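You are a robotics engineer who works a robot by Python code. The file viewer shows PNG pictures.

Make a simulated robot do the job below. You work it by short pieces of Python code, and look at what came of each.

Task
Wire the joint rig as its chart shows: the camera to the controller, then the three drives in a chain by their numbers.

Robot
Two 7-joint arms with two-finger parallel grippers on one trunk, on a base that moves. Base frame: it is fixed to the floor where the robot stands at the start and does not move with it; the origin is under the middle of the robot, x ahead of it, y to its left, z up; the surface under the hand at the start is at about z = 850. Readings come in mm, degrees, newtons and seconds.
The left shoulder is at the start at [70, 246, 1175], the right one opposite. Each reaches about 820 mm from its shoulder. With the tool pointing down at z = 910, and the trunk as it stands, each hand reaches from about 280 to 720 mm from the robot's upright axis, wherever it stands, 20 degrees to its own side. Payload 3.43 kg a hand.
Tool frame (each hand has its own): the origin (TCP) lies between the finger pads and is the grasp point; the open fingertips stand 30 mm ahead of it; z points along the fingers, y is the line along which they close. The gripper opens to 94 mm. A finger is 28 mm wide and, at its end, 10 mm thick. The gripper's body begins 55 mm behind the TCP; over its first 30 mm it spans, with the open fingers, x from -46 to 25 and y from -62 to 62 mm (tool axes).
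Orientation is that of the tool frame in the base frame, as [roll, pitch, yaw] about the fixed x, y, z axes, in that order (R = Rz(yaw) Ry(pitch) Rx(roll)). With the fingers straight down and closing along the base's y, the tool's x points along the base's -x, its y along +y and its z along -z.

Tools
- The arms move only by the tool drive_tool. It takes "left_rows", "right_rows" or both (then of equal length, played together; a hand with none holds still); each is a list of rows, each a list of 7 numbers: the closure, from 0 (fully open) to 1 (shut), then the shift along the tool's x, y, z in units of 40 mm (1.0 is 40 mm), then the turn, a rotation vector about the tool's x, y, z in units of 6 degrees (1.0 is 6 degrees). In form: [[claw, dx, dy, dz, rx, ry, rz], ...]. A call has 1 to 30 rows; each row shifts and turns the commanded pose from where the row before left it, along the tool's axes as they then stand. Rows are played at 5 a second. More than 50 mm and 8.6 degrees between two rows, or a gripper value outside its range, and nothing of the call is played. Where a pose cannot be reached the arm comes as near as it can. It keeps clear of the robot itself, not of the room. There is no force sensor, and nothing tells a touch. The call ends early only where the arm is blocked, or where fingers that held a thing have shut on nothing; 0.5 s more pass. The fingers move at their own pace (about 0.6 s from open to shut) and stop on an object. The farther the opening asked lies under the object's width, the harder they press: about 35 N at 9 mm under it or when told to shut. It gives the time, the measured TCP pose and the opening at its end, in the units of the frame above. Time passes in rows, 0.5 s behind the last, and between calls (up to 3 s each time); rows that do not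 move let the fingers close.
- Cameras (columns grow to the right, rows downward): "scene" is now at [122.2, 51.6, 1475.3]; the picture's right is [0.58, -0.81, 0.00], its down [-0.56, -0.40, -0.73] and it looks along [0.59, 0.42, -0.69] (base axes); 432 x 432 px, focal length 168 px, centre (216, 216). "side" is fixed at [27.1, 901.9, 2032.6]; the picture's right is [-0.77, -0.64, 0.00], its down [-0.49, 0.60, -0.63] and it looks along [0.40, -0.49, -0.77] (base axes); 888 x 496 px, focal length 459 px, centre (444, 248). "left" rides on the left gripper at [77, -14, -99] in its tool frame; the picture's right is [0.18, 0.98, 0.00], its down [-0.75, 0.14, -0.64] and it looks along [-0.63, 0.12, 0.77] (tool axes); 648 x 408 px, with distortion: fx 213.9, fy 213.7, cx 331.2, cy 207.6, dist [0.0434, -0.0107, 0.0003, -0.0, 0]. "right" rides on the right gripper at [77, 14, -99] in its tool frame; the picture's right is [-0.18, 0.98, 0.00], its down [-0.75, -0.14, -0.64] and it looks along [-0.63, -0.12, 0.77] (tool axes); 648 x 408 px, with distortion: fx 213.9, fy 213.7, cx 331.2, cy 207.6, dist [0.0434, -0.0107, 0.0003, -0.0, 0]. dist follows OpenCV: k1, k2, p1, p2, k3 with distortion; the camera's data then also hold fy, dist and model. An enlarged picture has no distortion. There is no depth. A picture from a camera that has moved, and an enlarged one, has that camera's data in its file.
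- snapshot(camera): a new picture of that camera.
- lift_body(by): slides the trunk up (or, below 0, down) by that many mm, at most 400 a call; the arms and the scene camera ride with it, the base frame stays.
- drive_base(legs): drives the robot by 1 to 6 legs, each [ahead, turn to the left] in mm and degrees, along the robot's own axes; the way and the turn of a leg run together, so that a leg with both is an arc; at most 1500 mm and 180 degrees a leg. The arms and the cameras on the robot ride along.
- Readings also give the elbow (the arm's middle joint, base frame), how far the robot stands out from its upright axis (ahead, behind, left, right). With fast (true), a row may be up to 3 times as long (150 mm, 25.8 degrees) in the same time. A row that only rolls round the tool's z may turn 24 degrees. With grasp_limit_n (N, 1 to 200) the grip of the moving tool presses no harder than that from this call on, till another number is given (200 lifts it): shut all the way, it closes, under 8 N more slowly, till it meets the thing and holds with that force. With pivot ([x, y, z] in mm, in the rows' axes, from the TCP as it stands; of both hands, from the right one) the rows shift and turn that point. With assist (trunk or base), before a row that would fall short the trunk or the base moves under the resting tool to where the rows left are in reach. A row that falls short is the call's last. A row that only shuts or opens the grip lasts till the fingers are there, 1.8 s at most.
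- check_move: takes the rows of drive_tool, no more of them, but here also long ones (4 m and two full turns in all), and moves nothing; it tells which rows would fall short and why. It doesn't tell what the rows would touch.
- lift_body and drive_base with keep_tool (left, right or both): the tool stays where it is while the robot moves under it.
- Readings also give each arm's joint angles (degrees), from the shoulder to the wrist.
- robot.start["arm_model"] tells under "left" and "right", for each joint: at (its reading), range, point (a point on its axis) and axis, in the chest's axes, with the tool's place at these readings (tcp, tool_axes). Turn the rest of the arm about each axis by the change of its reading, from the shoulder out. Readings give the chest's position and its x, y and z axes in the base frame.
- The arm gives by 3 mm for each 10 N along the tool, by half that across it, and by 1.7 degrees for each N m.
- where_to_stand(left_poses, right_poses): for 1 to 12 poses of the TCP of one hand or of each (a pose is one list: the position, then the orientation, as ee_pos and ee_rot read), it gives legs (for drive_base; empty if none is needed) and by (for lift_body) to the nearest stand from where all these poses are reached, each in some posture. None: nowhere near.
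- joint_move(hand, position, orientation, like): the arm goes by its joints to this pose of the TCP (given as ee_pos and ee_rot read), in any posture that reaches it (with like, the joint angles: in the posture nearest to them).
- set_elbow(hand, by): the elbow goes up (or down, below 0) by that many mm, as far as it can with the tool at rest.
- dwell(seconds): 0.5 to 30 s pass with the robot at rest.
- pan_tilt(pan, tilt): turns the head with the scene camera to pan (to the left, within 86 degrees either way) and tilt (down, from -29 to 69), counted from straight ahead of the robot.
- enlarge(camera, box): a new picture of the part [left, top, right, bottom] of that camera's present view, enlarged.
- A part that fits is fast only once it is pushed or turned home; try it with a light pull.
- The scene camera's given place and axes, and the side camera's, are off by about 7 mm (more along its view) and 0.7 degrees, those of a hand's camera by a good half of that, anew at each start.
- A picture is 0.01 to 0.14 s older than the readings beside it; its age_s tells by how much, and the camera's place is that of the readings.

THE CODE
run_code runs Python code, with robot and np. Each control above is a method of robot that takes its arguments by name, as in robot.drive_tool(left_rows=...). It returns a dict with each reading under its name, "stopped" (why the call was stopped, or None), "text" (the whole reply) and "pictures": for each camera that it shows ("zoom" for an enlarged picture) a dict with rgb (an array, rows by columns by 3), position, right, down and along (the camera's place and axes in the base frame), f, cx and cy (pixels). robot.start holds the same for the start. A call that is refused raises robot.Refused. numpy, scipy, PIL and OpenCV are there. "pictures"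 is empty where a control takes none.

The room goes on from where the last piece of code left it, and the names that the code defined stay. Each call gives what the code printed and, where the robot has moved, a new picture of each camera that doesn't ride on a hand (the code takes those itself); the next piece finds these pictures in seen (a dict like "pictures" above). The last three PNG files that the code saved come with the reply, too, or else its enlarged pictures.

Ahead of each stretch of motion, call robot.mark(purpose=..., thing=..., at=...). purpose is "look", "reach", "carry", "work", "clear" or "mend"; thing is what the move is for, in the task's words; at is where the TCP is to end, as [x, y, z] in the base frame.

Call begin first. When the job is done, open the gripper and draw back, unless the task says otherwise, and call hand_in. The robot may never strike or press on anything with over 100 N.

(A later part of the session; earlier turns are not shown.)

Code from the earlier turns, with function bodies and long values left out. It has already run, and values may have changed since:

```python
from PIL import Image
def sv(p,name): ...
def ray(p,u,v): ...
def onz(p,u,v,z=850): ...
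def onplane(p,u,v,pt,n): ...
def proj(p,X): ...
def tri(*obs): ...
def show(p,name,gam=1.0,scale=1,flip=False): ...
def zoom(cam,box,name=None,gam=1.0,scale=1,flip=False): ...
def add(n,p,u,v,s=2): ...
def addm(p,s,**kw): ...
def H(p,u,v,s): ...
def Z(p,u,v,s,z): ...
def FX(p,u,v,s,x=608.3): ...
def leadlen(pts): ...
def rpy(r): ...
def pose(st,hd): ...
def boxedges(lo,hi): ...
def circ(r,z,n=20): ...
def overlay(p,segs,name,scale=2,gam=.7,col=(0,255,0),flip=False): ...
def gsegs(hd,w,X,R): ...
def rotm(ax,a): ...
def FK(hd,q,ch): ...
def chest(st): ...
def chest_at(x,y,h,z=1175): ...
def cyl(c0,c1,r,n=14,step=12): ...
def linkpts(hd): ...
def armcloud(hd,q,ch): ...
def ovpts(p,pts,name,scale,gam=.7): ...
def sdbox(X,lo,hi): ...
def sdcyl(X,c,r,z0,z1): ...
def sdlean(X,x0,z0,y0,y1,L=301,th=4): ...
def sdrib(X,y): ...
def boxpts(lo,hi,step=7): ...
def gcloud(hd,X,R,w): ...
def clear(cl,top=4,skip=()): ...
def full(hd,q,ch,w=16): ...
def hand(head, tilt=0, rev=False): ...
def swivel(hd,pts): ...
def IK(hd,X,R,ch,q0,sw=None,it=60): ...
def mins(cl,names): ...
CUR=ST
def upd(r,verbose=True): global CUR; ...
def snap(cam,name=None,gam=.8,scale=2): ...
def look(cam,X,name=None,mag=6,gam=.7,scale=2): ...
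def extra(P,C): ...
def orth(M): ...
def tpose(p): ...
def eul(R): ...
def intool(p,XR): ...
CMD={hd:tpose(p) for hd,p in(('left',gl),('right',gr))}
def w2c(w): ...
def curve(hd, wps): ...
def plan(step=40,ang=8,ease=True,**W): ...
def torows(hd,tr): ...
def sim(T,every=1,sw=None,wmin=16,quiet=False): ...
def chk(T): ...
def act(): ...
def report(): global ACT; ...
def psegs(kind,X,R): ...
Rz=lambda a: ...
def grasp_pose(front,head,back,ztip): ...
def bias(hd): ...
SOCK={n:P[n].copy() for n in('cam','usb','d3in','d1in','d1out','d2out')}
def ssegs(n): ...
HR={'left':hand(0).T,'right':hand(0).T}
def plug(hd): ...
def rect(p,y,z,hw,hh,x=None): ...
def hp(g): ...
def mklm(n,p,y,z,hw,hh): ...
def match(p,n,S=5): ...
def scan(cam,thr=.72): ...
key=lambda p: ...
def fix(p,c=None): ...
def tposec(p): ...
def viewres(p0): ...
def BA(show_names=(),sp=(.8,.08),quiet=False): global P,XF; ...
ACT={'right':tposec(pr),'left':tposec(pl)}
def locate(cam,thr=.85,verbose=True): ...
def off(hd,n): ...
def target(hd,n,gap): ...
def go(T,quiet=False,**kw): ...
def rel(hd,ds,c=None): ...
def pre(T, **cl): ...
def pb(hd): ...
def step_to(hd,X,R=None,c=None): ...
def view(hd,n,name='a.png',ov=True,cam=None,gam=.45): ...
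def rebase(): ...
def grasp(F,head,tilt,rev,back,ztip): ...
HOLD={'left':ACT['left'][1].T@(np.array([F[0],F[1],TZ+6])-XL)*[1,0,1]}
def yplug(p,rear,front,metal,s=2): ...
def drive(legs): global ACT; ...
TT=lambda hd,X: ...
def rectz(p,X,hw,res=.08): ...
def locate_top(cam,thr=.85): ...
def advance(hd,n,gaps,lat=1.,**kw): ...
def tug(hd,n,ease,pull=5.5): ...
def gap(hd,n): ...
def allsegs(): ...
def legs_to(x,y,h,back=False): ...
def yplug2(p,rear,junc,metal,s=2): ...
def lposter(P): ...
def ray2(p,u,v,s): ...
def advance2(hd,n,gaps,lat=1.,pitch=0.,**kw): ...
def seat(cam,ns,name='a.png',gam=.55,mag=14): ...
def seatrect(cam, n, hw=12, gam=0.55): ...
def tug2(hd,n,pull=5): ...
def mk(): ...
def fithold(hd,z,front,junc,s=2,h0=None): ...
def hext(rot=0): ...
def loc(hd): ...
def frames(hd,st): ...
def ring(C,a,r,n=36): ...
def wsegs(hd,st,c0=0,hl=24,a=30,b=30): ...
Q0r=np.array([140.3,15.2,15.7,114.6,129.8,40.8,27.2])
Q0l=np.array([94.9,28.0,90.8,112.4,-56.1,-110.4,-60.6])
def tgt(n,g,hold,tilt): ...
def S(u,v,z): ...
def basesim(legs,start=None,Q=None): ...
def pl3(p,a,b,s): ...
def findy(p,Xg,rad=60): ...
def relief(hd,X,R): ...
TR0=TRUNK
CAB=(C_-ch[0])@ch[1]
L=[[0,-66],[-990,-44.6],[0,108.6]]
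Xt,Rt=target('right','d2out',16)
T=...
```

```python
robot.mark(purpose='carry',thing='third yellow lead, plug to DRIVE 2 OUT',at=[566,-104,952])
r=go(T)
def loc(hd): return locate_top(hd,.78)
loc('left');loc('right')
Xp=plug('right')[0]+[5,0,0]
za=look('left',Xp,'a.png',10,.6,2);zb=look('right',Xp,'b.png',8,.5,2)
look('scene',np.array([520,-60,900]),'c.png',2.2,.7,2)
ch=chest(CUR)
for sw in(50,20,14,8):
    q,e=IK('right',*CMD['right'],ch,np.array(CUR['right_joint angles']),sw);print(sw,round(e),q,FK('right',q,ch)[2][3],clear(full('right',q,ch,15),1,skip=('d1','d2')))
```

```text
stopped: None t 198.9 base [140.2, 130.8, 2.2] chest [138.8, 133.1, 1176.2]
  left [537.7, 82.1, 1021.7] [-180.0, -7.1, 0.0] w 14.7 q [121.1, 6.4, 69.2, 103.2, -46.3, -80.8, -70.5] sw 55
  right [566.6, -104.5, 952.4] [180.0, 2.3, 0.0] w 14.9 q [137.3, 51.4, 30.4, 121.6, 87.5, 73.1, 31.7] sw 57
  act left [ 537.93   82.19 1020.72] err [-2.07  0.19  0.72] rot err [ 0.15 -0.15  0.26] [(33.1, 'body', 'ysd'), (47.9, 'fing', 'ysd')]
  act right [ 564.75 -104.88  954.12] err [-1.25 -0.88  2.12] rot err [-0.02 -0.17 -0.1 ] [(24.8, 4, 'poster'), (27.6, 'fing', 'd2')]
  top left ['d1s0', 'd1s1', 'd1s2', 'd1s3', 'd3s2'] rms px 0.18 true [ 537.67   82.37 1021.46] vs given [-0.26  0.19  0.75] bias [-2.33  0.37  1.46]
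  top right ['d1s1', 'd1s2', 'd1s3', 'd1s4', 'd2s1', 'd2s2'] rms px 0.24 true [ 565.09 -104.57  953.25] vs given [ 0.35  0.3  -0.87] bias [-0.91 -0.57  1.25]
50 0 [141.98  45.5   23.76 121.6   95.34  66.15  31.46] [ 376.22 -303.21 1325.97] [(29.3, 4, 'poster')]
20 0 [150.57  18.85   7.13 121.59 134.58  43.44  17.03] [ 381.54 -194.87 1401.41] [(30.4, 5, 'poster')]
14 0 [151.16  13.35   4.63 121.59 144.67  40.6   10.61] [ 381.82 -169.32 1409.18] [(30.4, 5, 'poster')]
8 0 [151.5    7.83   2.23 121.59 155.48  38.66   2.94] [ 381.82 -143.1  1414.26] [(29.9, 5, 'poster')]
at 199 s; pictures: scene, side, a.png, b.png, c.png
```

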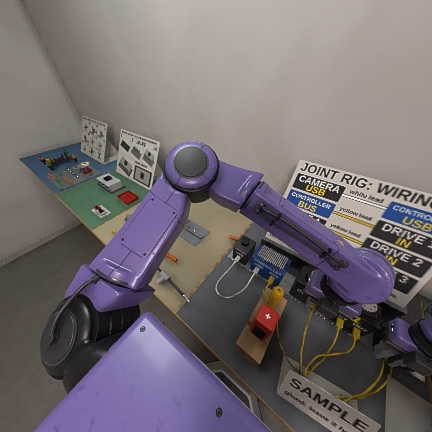

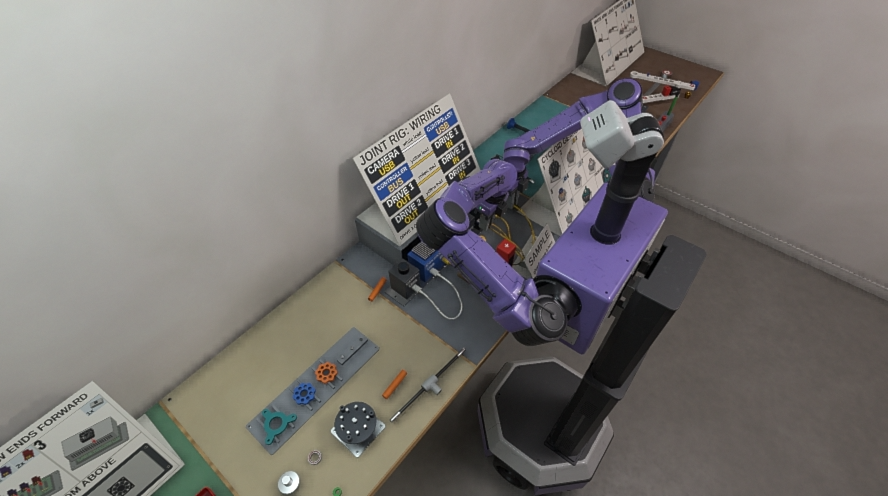

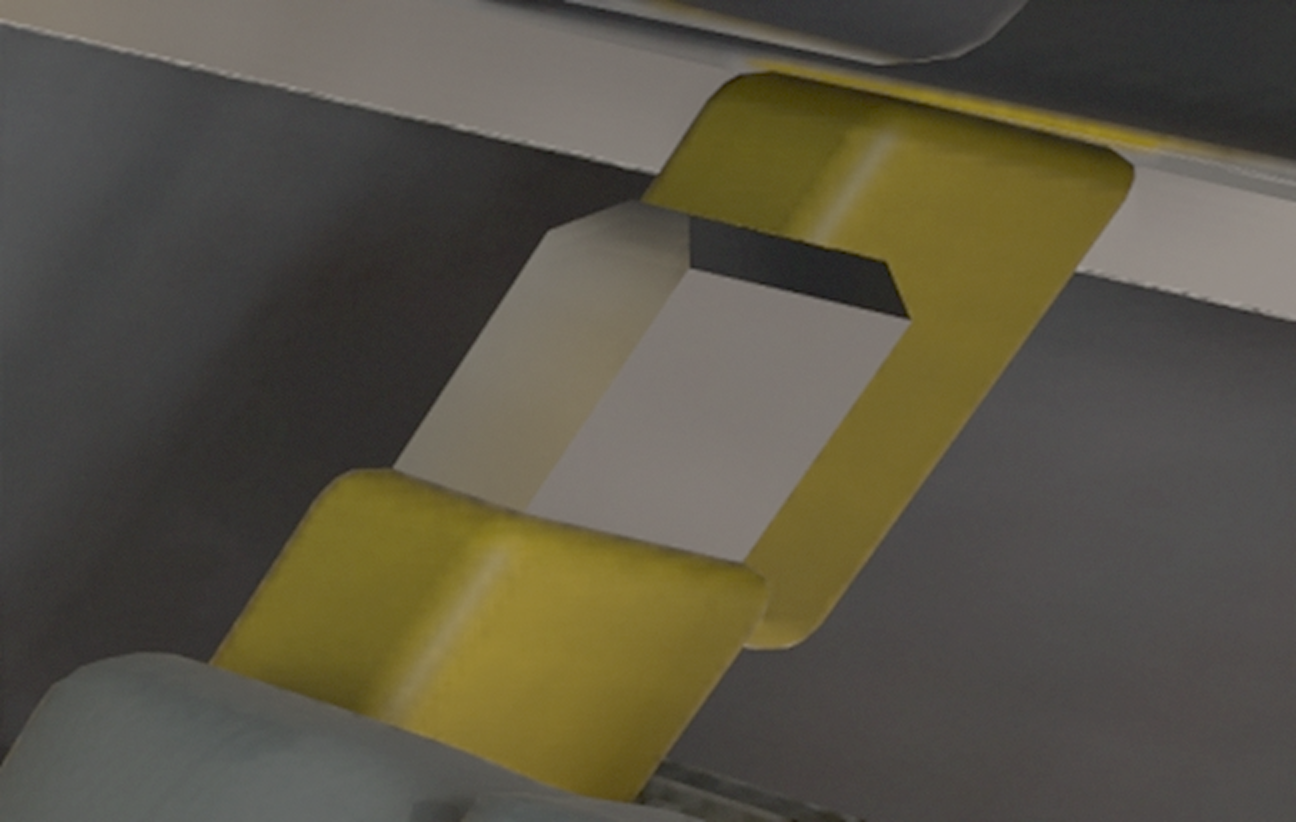

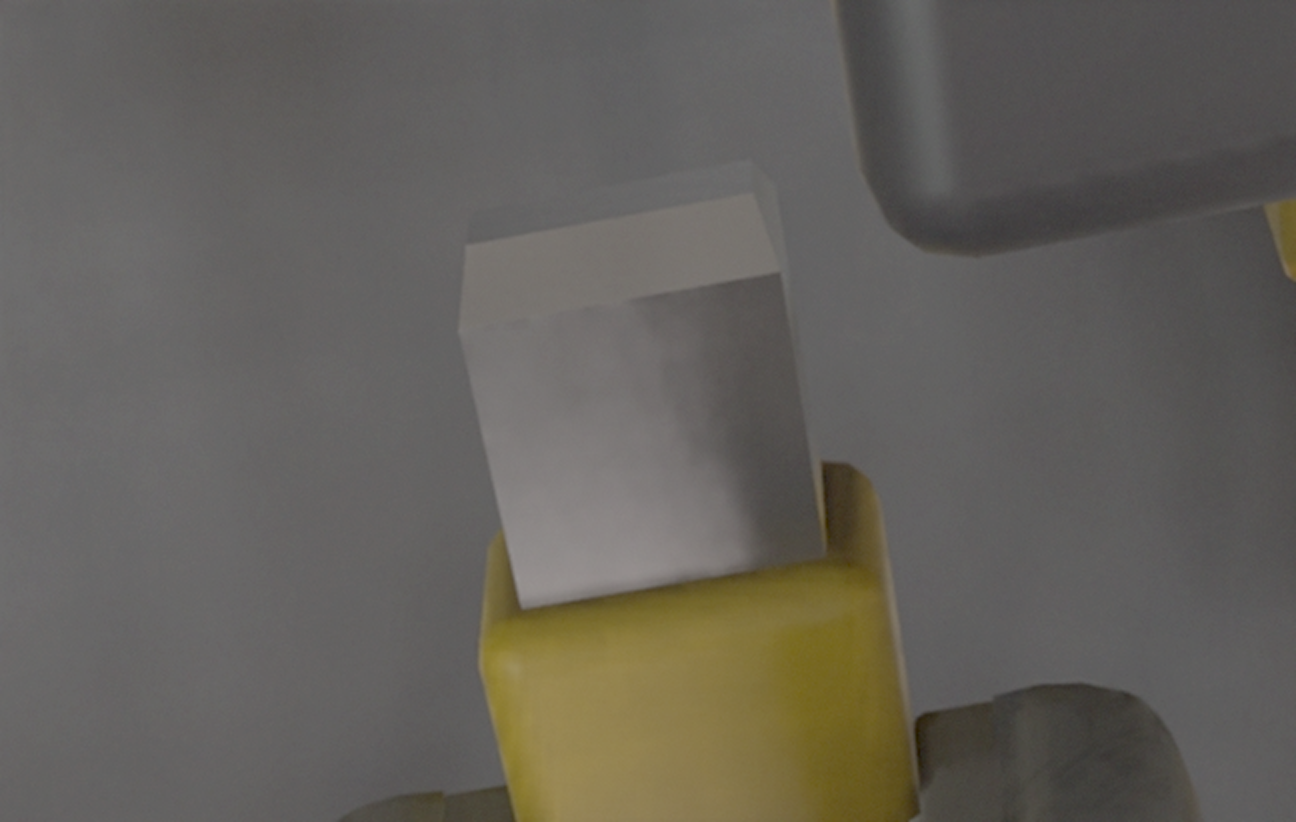

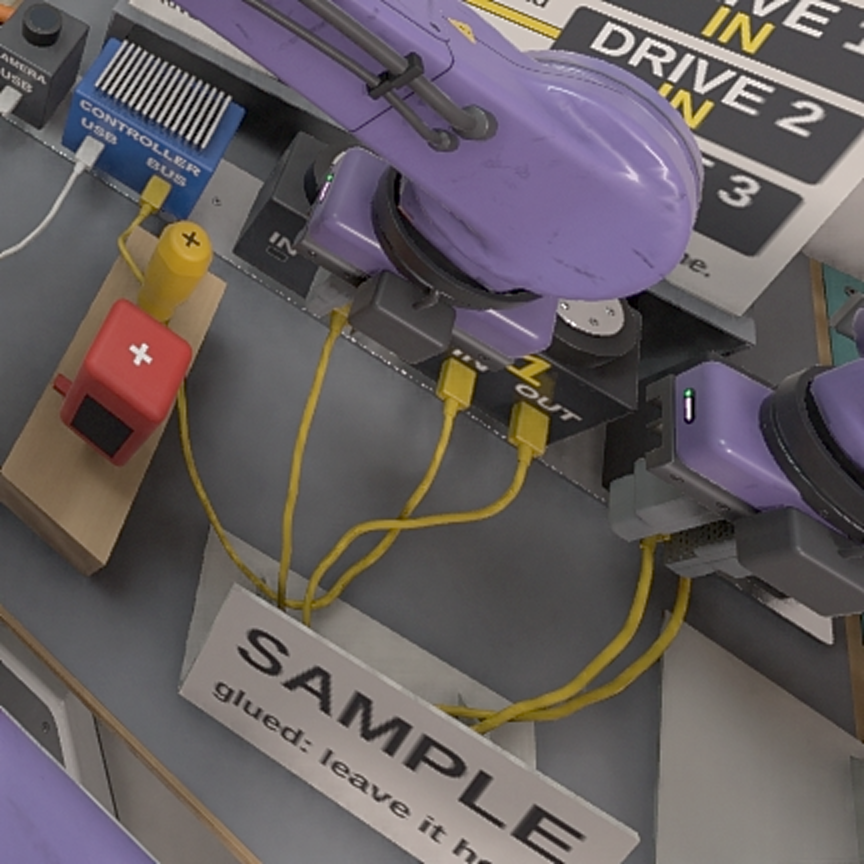

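```python
A,ea=tri(H(za,690,267,2),H(zb,460,330,2));B,eb=tri(H(za,910,319,2),H(zb,781,272,2));print(A,ea,B,eb,np.linalg.norm(A-B))
C,ec=tri(H(za,526,514,2),H(zb,523,608,2));D,ed=tri(H(za,744,563,2),H(zb,825,557,2));print(C,ec,D,ed)
X_,R_=ACT['right'];m=R_.T@((A+B)/2-X_);j=R_.T@((C+D)/2-X_);ht=m-HR['right']@[11.02,0,4];print('front',m,'junction',j,'hold',ht,j-HR['right']@[0,0,4])
hf=fithold('right',zb,[(460,330),(781,272)],[(523,608),(825,557)])
HOLD['right']=(ht+hf)/2*[1,0,1];print(HOLD)
by=1412-CUR['right_elbow'][2];print(by)
r=upd(robot.set_elbow(hand='right',by=round(by)));print([l for l in r['text'].split('\n') if l.split(':')[0] not in r]);report();loc('right')
Xt,Rt=target('right','d2out',16.5);print(Xt)
T=plan(16,8,right=[([Xt[0]-1.5,-140,948],Rt,None),([Xt[0]-.5,-172,940],Rt,None),(Xt,Rt,None)]);T['right'].append(T['right'][-1]);sim(T)
look('side',np.array([545,-160,1110]),'a.png',6,.8,1.2);
```

```text
[599.37 -98.92 928.36] [0.05, 0.05] [ 599.26 -110.68  928.24] [0.07, 0.07] 11.765844276559726
[588.32 -98.85 928.43] [0.03, 0.03] [ 588.25 -110.56  928.51] [0.03, 0.03]
front [35.2   0.2  23.55] junction [24.18  0.11 23.82] hold [24.36  0.2  28.03] [24.35  0.11 27.82]
hold [24.42  0.1  27.72  0.41 -0.16 -0.64] sd [0.14 0.05 0.28 0.43 0.43 0.14] res [ 0.12 -0.14 -0.22  0.14 -0.14  0.08  0.25 -0.08]
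{'left': array([18.41, -0.  , 30.81]), 'right': array([24.39,  0.  , 27.87])}
113.20000000000005
stopped: None t 200.7 base [140.2, 130.8, 2.2] chest [138.9, 132.8, 1175.8]
  left [537.9, 81.7, 1022.2] [-180.0, -7.1, 0.1] w 14.7 q [121.2, 6.4, 69.2, 103.1, -46.1, -81.0, -70.5] sw 55
  right [566.9, -104.7, 951.9] [180.0, 2.3, 0.0] w 14.9 q [151.3, 13.0, 4.7, 121.5, 145.1, 40.6, 10.4] sw 14
[]
  act left [ 538.08   81.76 1021.15] err [-1.92 -0.24  1.15] rot err [ 0.17 -0.11  0.32] [(33.6, 'body', 'ysd'), (48.1, 'fing', 'ysd')]
  act right [ 564.97 -105.11  953.61] err [-1.03 -1.11  1.61] rot err [ 0.01 -0.18 -0.12] [(27.0, 'fing', 'd1'), (27.0, 'fing', 'd2')]
  top right ['d1s1', 'd1s2', 'd1s3', 'd1s4', 'd2s1', 'd2s2'] rms px 0.33 true [ 564.86 -104.27  952.83] vs given [-0.11  0.84 -0.78] bias [-1.14 -0.27  0.83]
[ 568.73 -181.52  923.54]
 0 | r [ 566 -113  951] e0 j7 9 sw 14 [(24.6, 5, 'poster'), (27.7, 'fing', 'd2')] | arms 103
 1 | r [ 567 -127  950] e0 j7 8 sw 14 [(17.1, 5, 'poster'), (26.2, 'body', 'poster')] | arms 118
 2 | r [ 567 -142  948] e0 j7 6 sw 15 [(13.1, 5, 'poster'), (23.9, 'body', 'poster')] | arms 133
 3 | r [ 568 -157  945] e0 j7 4 sw 15 [(10.5, 5, 'poster'), (24.3, 'body', 'poster')] | arms 147
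 4 | r [ 568 -171  941] e0 j7 3 sw 15 [(8.4, 5, 'poster'), (22.1, 4, 'poster')] | arms 162
 5 | r [ 569 -180  930] e0 j7 2 sw 15 [(8.2, 5, 'poster'), (13.6, 4, 'poster')] | arms 174
 6 | r [ 569 -182  924] e0 j7 3 sw 15 [(8.8, 5, 'poster'), (8.8, 4, 'poster')] | arms 177
 7 | r [ 569 -182  924] e0 j7 3 sw 15 [(8.8, 5, 'poster'), (8.8, 4, 'poster')] | arms 177
at 201 s; pictures: scene, side, a.png
```

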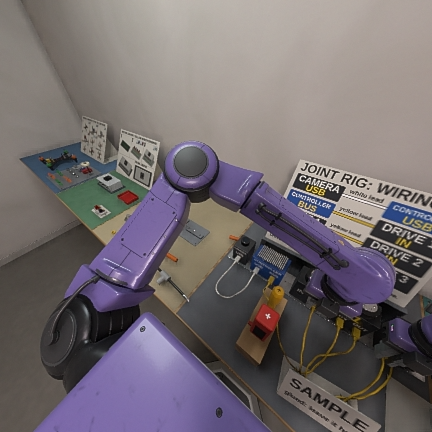

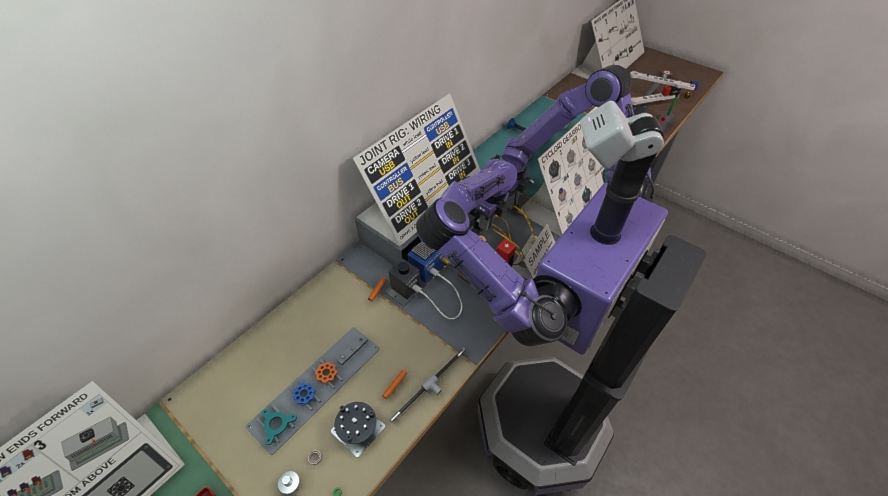

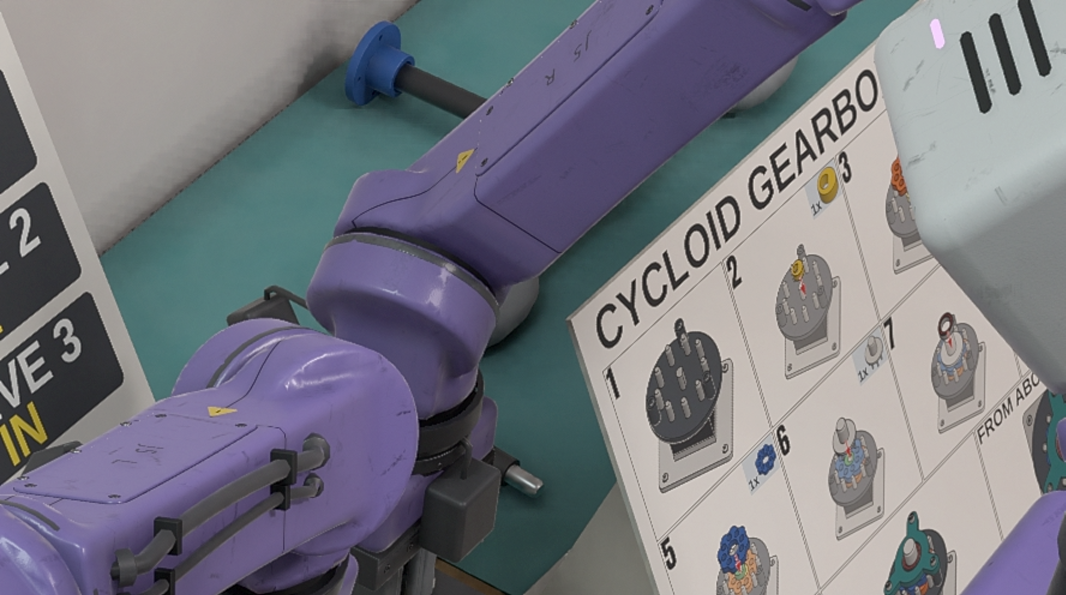

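```python
robot.mark(purpose='carry',thing='third yellow lead, plug to DRIVE 2 OUT',at=[float(v) for v in Xt])
r=go(T)
loc('right');loc('left');off('right','d2out')
look('side',np.array([545,-160,1110]),'a.png',6,.8,1.2)
z=look('left',SOCK['d2out']-[10,0,0],None,9);overlay(z,allsegs(),'b.png',1.5,.6)
look('scene',np.array([520,-60,900]),'c.png',2.2,.7,1.6);
```

```text
stopped: None t 202.7 base [140.2, 130.8, 2.2] chest [138.9, 133.2, 1175.7]
  left [537.9, 82.1, 1022.2] [-180.0, -7.1, 0.1] w 14.7 q [121.2, 6.4, 69.2, 103.1, -46.0, -81.0, -70.5] sw 55
  right [569.0, -181.5, 922.9] [180.0, 2.3, 0.0] w 14.9 q [148.2, 22.8, -4.0, 118.6, 136.7, 38.8, 5.6] sw 17
  act left [ 538.09   82.12 1021.15] err [-1.91  0.12  1.15] rot err [ 0.16 -0.11  0.33] [(33.3, 'body', 'ysd'), (47.6, 'fing', 'ysd')]
  act right [ 568.33 -181.08  923.02] err [-0.4   0.44 -0.52] rot err [ 0.03 -0.11 -0.05] [(7.2, 4, 'poster'), (8.3, 5, 'poster')]
  top right ['d2s0', 'd2s3'] rms px 0.41 true [ 567.7  -181.59  922.52] vs given [-0.64 -0.51 -0.5 ] bias [-1.03 -0.07 -1.02]
  top left ['d1s0', 'd1s1', 'd1s2', 'd1s3', 'd3s2'] rms px 0.21 true [ 537.47   82.22 1021.94] vs given [-0.62  0.1   0.79] bias [-2.53  0.22  1.94]
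  tip-socket [-4.48 -0.12 -0.95] body gap 17.48 plug rot [ 0.02 -0.11 -0.09]
at 203 s; pictures: scene, side, a.png, b.png, c.png
```

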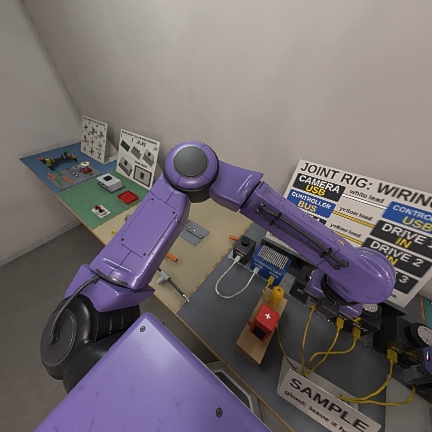

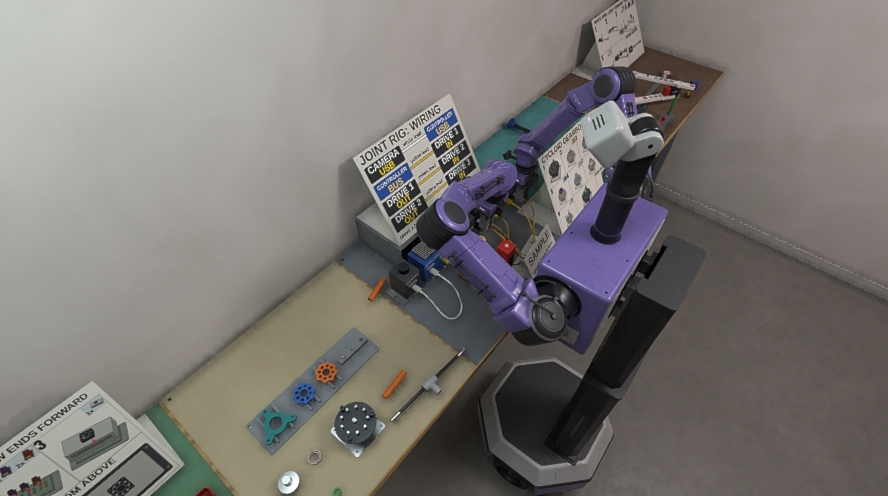

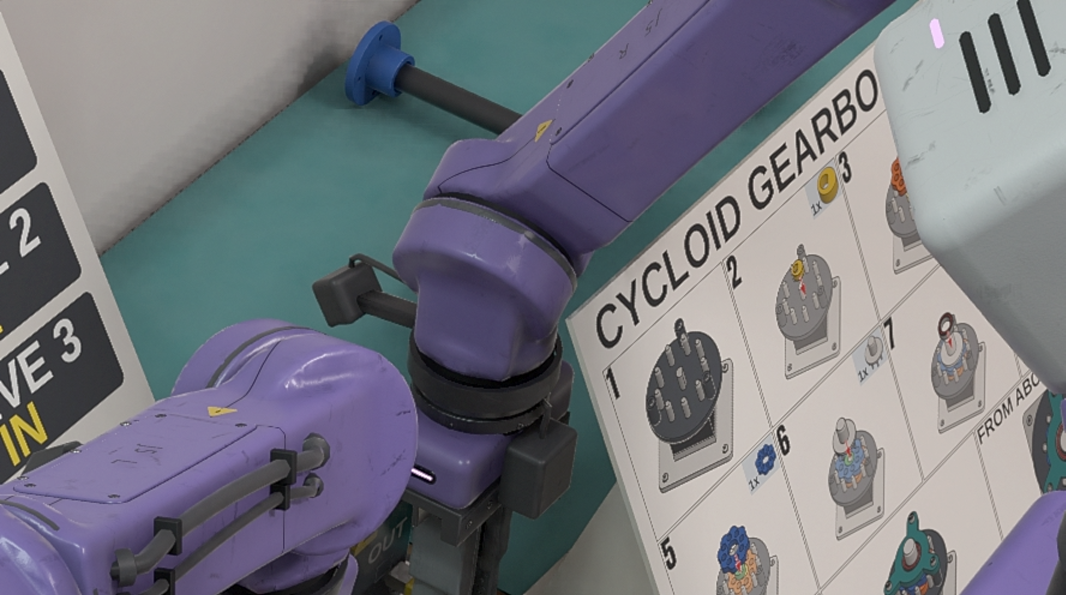

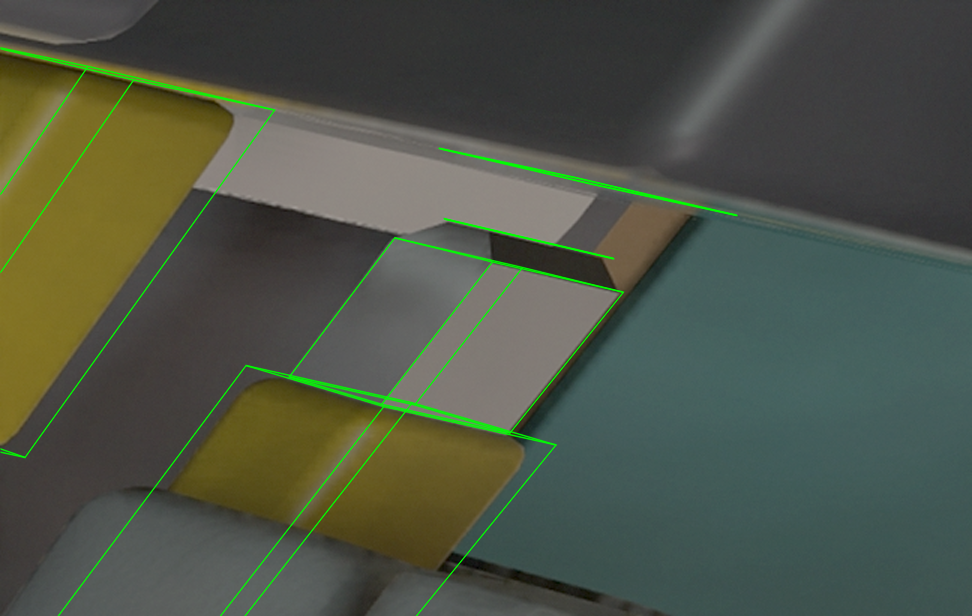

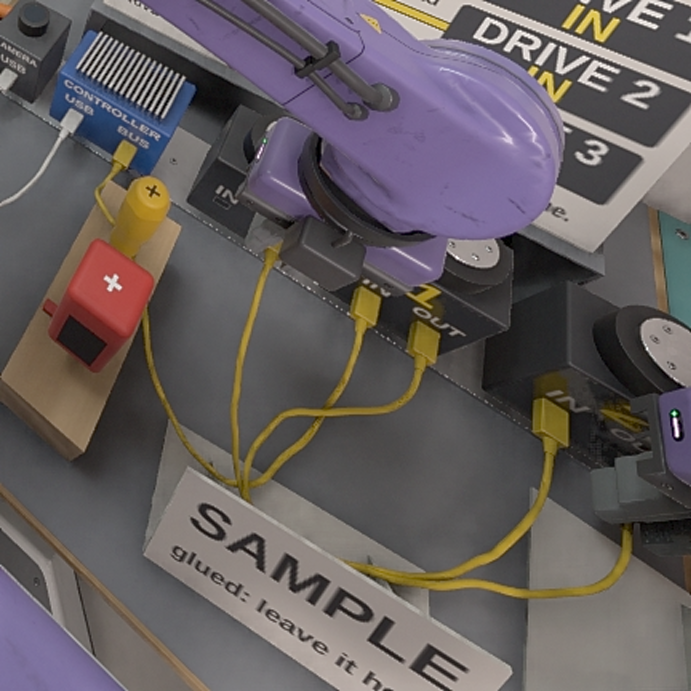

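```python
robot.mark(purpose='work',thing='third yellow lead, push into DRIVE 2 OUT',at=[float(v) for v in target('right','d2out',0)[0]])
advance('right','d2out',[15,12.5,8.5],lat=.85)
loc('left');z=look('left',SOCK['d2out']-[10,0,0],None,9);overlay(z,allsegs(),'a.png',1.5,.6)
```

```text
t 203.8 [('right', [576.6, -180.9, 924.4], 14.9)]
  top right ['d2s1', 'd2s2', 'd2s4', 'd2s5'] rms px 0.43 true [ 574.8  -181.79  923.75] vs given [-0.6  -1.16 -0.53] bias [-2.91 -0.36 -0.6 ]
  tip-socket [ 2.48 -0.28  0.11] body gap 10.52 plug rot [ 0.04  0.17 -0.05]
  top left ['d1s0', 'd1s1', 'd1s2', 'd1s3', 'd3s2'] rms px 0.21 true [ 537.17   82.32 1022.05] vs given [-0.98 -1.48  0.57] bias [-2.83  0.32  2.05]
at 204 s; pictures: scene, side, a.png
```

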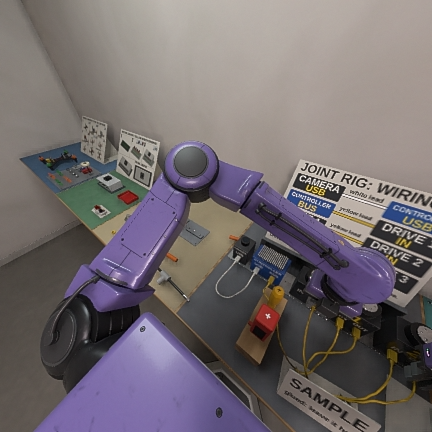

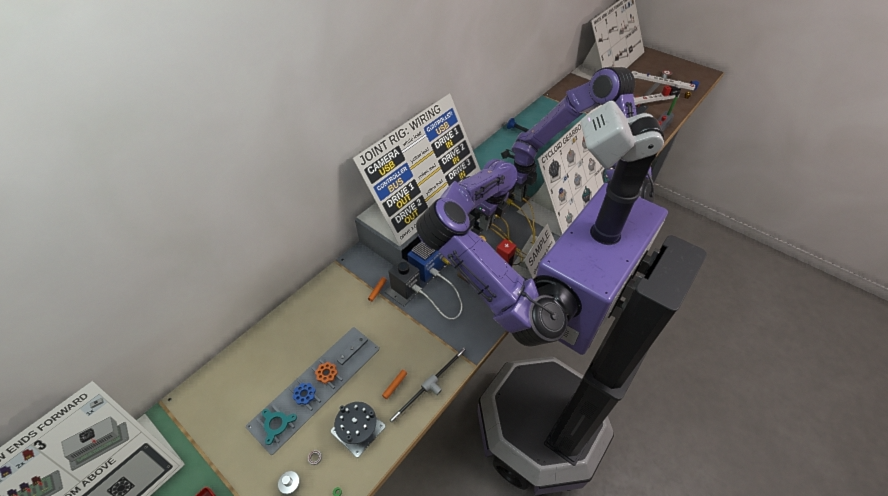

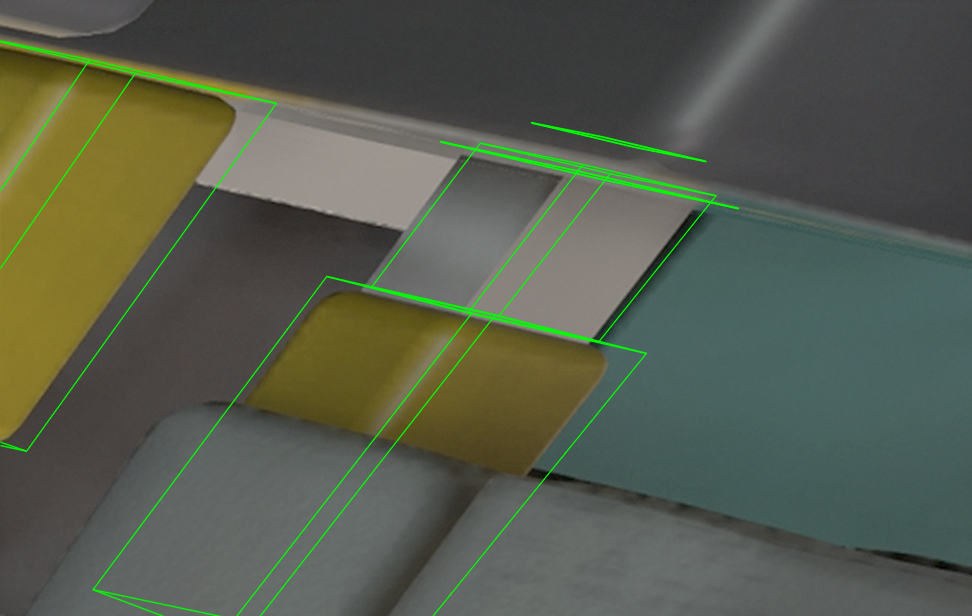

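```python
advance2('right','d2out',[8,5,2],lat=.5,pitch=-.6)
loc('left');z=look('left',SOCK['d2out']-[10,0,0],None,9);overlay(z,allsegs(),'a.png',1.5,.6)
snap('right','b.png',.45,1.5);
```

```text
t 204.8 [('right', [581.5, -180.8, 924.8], 14.9)]
  top right ['d2s1', 'd2s2', 'd2s4'] rms px 0.38 true [ 579.75 -181.3   923.77] vs given [-0.11 -0.88 -1.22] bias [-6.17 -0.01 -0.28]
  tip-socket [7.38 0.05 0.05] body gap 5.62 plug rot [-0.14  0.29 -0.16]
  top left ['d1s0', 'd1s1', 'd1s2', 'd1s3'] rms px 0.19 true [ 536.21   82.12 1022.48] vs given [-1.24 -0.68  1.34] bias [-3.79  0.12  2.48]
at 205 s; pictures: scene, side, a.png, b.png
```

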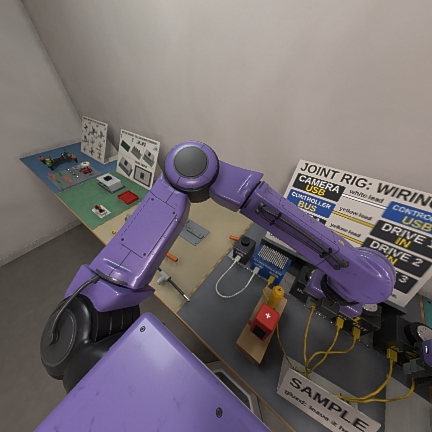

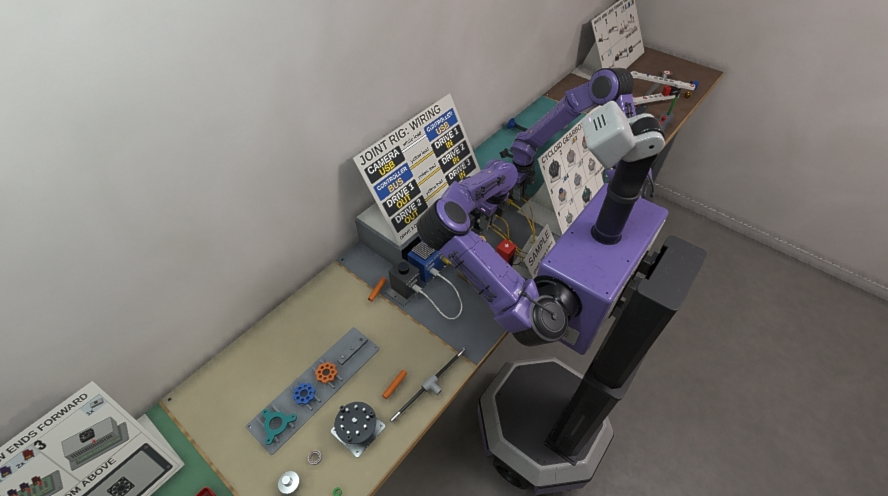

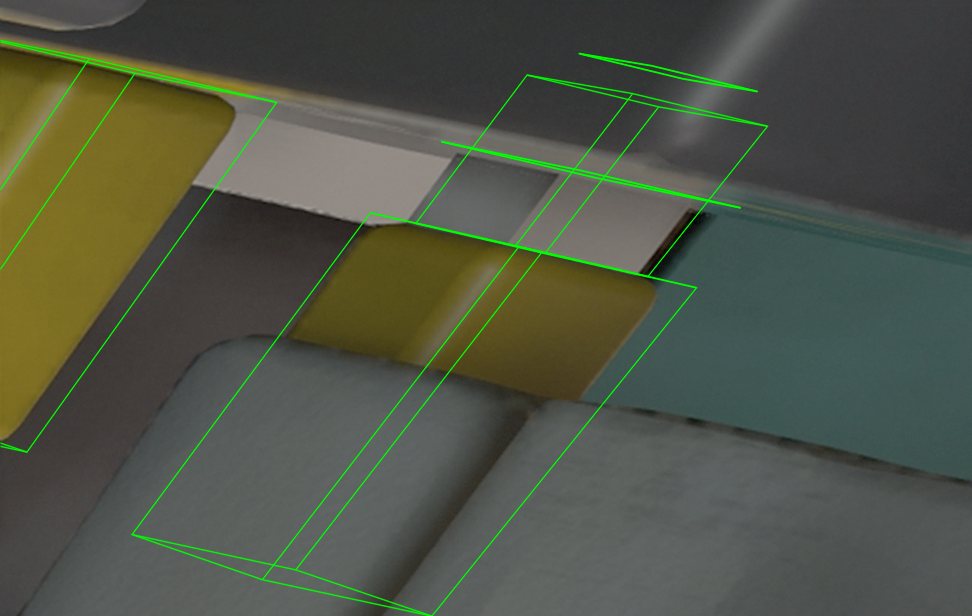

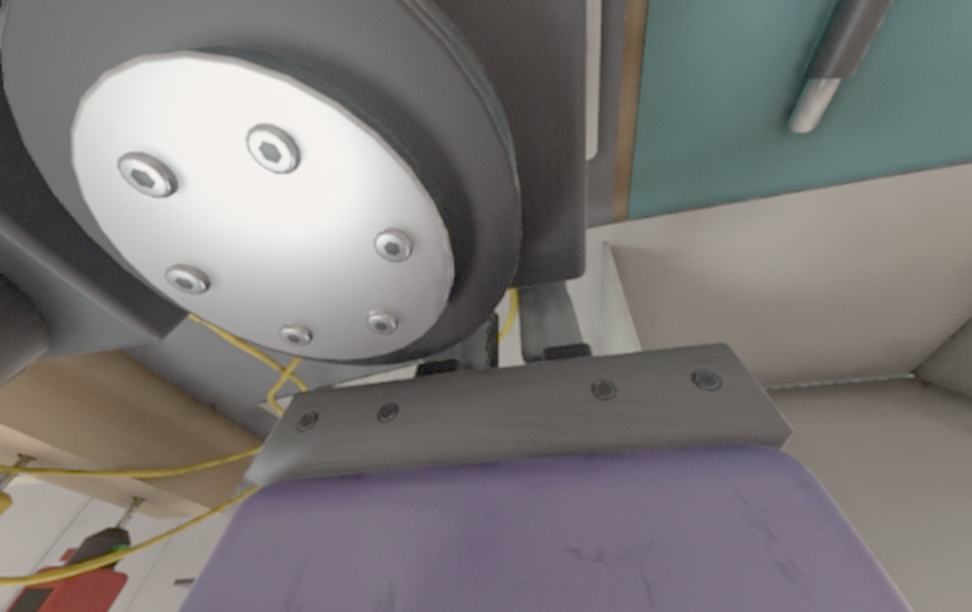

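```python
g=gap('right','d2out')
advance2('right','d2out',[g-3,g-6.4],lat=.5,pitch=-.9)
loc('left');Image.fromarray(np.hstack([seatrect('left',n) for n in('d1out','d2in','d2out')])).save('a.png')
zoom('right',[190,215,298,283],'b.png',.35,1.2);
```

```text
t 205.7 [('right', [585.1, -180.8, 923.2], 14.9)]
  top right ['d2s1', 'd2s2', 'd2s4'] rms px 0.08 true [ 584.46 -181.31  922.84] vs given [ 0.64  0.78 -0.34] bias [-7.42  0.01 -0.8 ]
  tip-socket [12.74  0.4  -0.05] body gap 0.26 plug rot [ 0.19 -1.02  0.15]
  top left ['d1s0', 'd1s1', 'd1s2', 'd1s3'] rms px 0.12 true [ 535.5    81.99 1022.74] vs given [-0.62  0.16  0.02] bias [-4.5  -0.01  2.74]
at 206 s; pictures: scene, side, a.png, b.png
```

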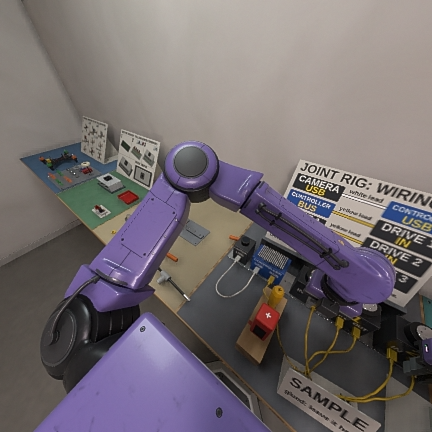

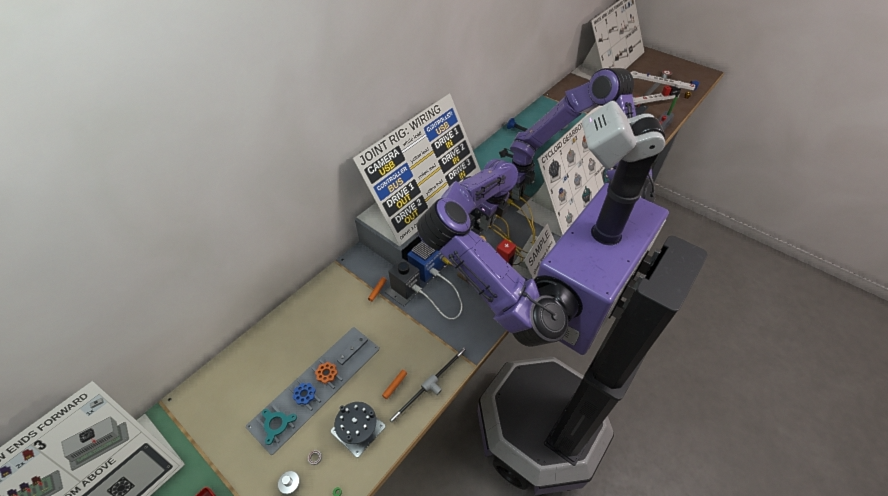

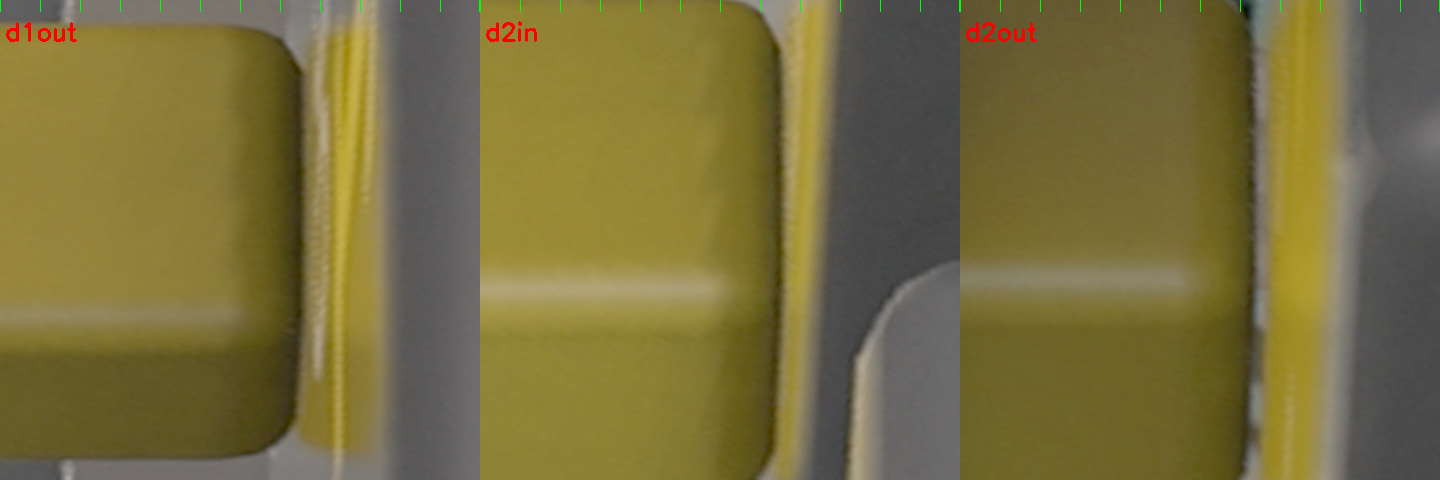

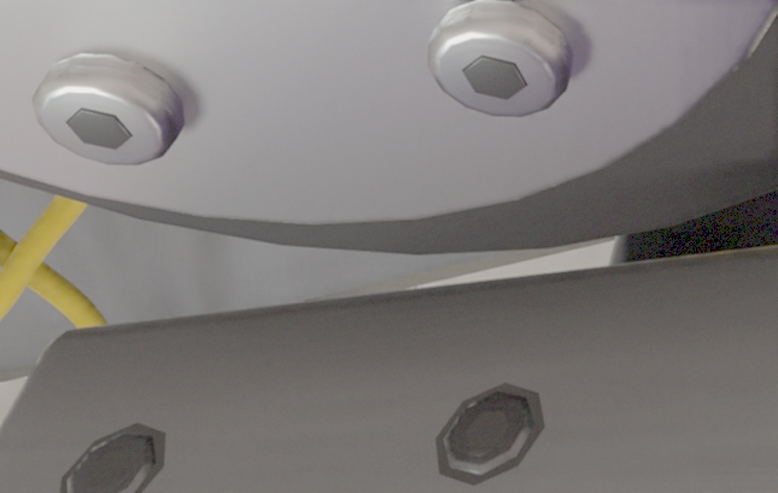

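```python
g=gap('right','d2out')
advance2('right','d2out',[g-1.2,g-2.1],lat=0,pitch=.3)
loc('left');Image.fromarray(np.hstack([seatrect('left',n) for n in('d1out','d2in','d2out')])).save('a.png')
zoom('right',[190,215,298,283],'b.png',.35,1.2);
```

```text
t 206.3 [('right', [585.2, -180.9, 923.2], 14.9)]
  top right ['d2s1', 'd2s2', 'd2s4'] rms px 0.08 true [ 584.56 -181.39  922.85] vs given [ 0.64  0.78 -0.34] bias [-9.57 -0.07 -0.92]
  tip-socket [12.87  0.37  0.  ] body gap 0.12 plug rot [ 0.2  -1.09  0.22]
  top left ['d1s0', 'd1s1', 'd1s2', 'd1s3'] rms px 0.18 true [ 535.18   82.01 1023.16] vs given [-0.9   0.11  0.18] bias [-4.82  0.01  3.16]
at 206 s; pictures: scene, side, a.png, b.png
```

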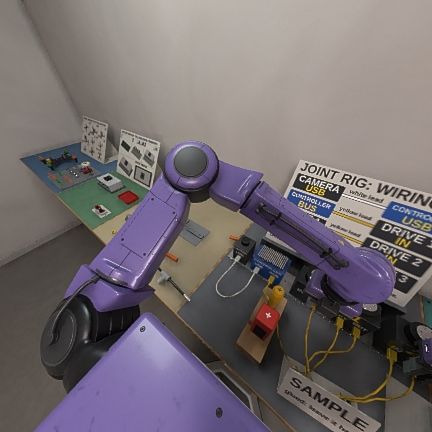

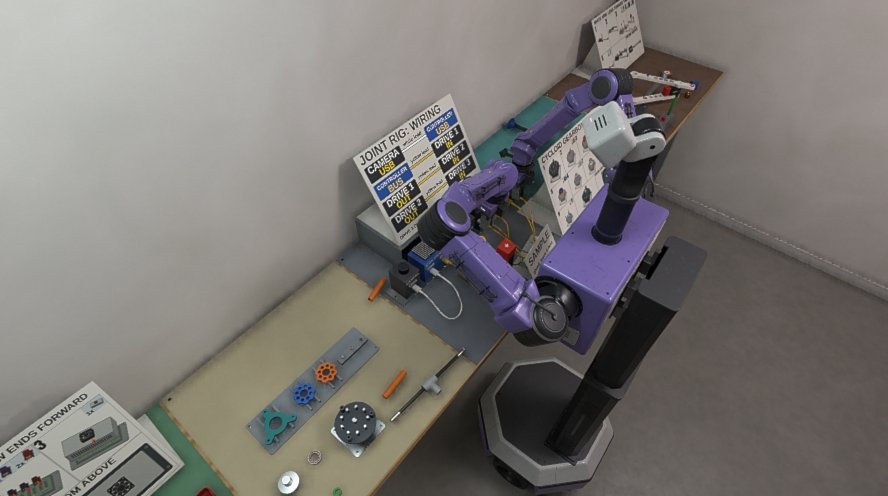

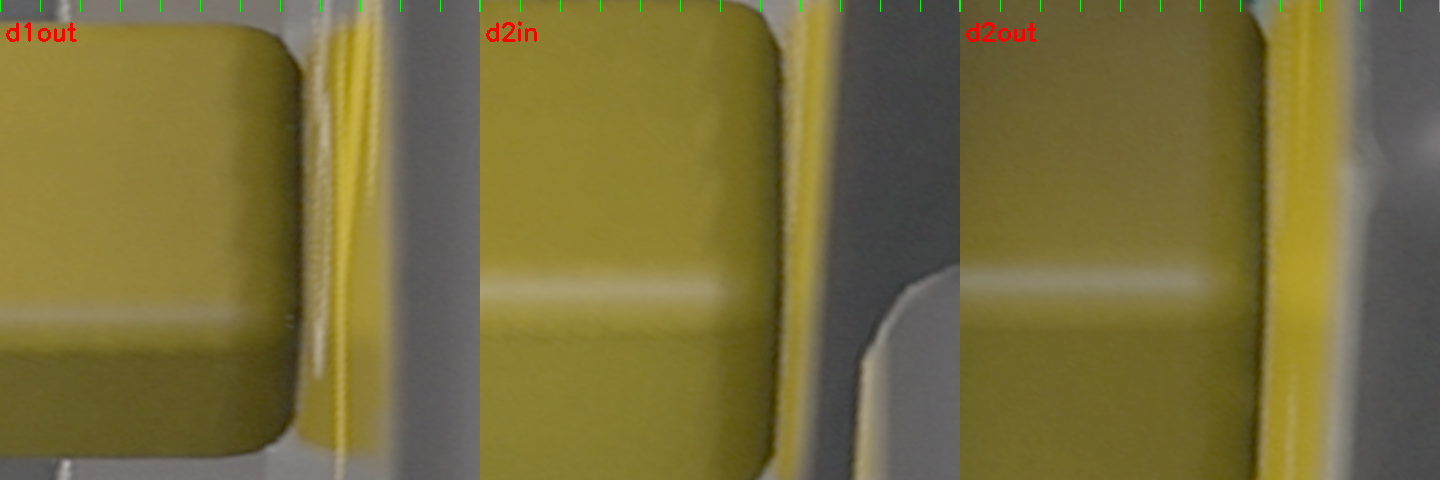

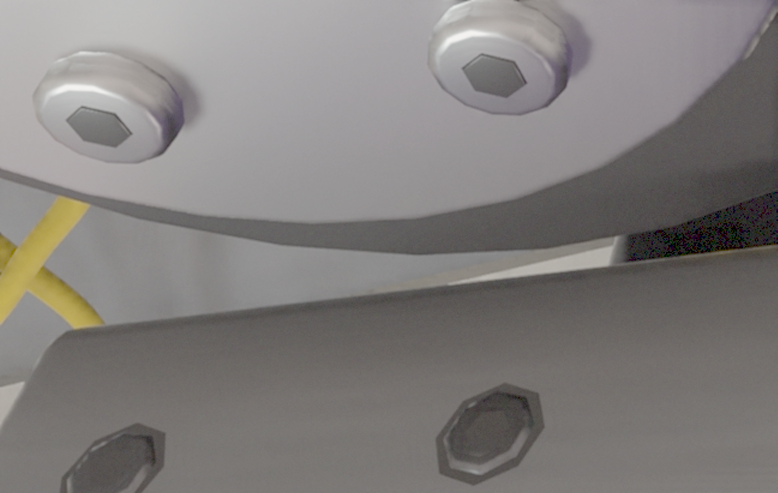

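```python
robot.mark(purpose='work',thing='third yellow lead, light pull at DRIVE 2 OUT',at=[579,-181,923])
hlast=tug('right','d2out',10.2,5)
loc('left');Image.fromarray(np.hstack([seatrect('left',n) for n in('d1out','d2in','d2out')])).save('a.png')
print(clear(full('right',CUR['right_joint angles'],chest(CUR),16),4))
zl=look('left',plug('left')[0]+[5,0,0],'b.png',8,.6,2)
snap('left','c.png',.6,1.6);
```

```text
t 207.4 [('right', [585.2, -180.7, 923.2], 14.9)]
t 208.5 [('right', [582.0, -180.7, 925.6], 16.0)]
  top right ['d2s1', 'd2s4', 'd2s5'] rms px 0.25 true [ 581.43 -181.4   924.61] vs given [-0.4   0.3  -0.83] bias [ 2.5  -0.08  0.84]
hand moved [-3.13 -0.01  1.76]
  top left ['d1s0', 'd1s1', 'd1s2', 'd1s3', 'd3s2'] rms px 0.11 true [ 538.01   82.25 1021.41] vs given [-1.77 -1.28  1.56] bias [-1.99  0.25  1.41]
[(3.5, 'body', 'd2'), (11.2, 'fing', 'd2'), (15.0, 4, 'poster'), (16.6, 5, 'poster')]
at 208 s; pictures: scene, side, a.png, b.png, c.png
```

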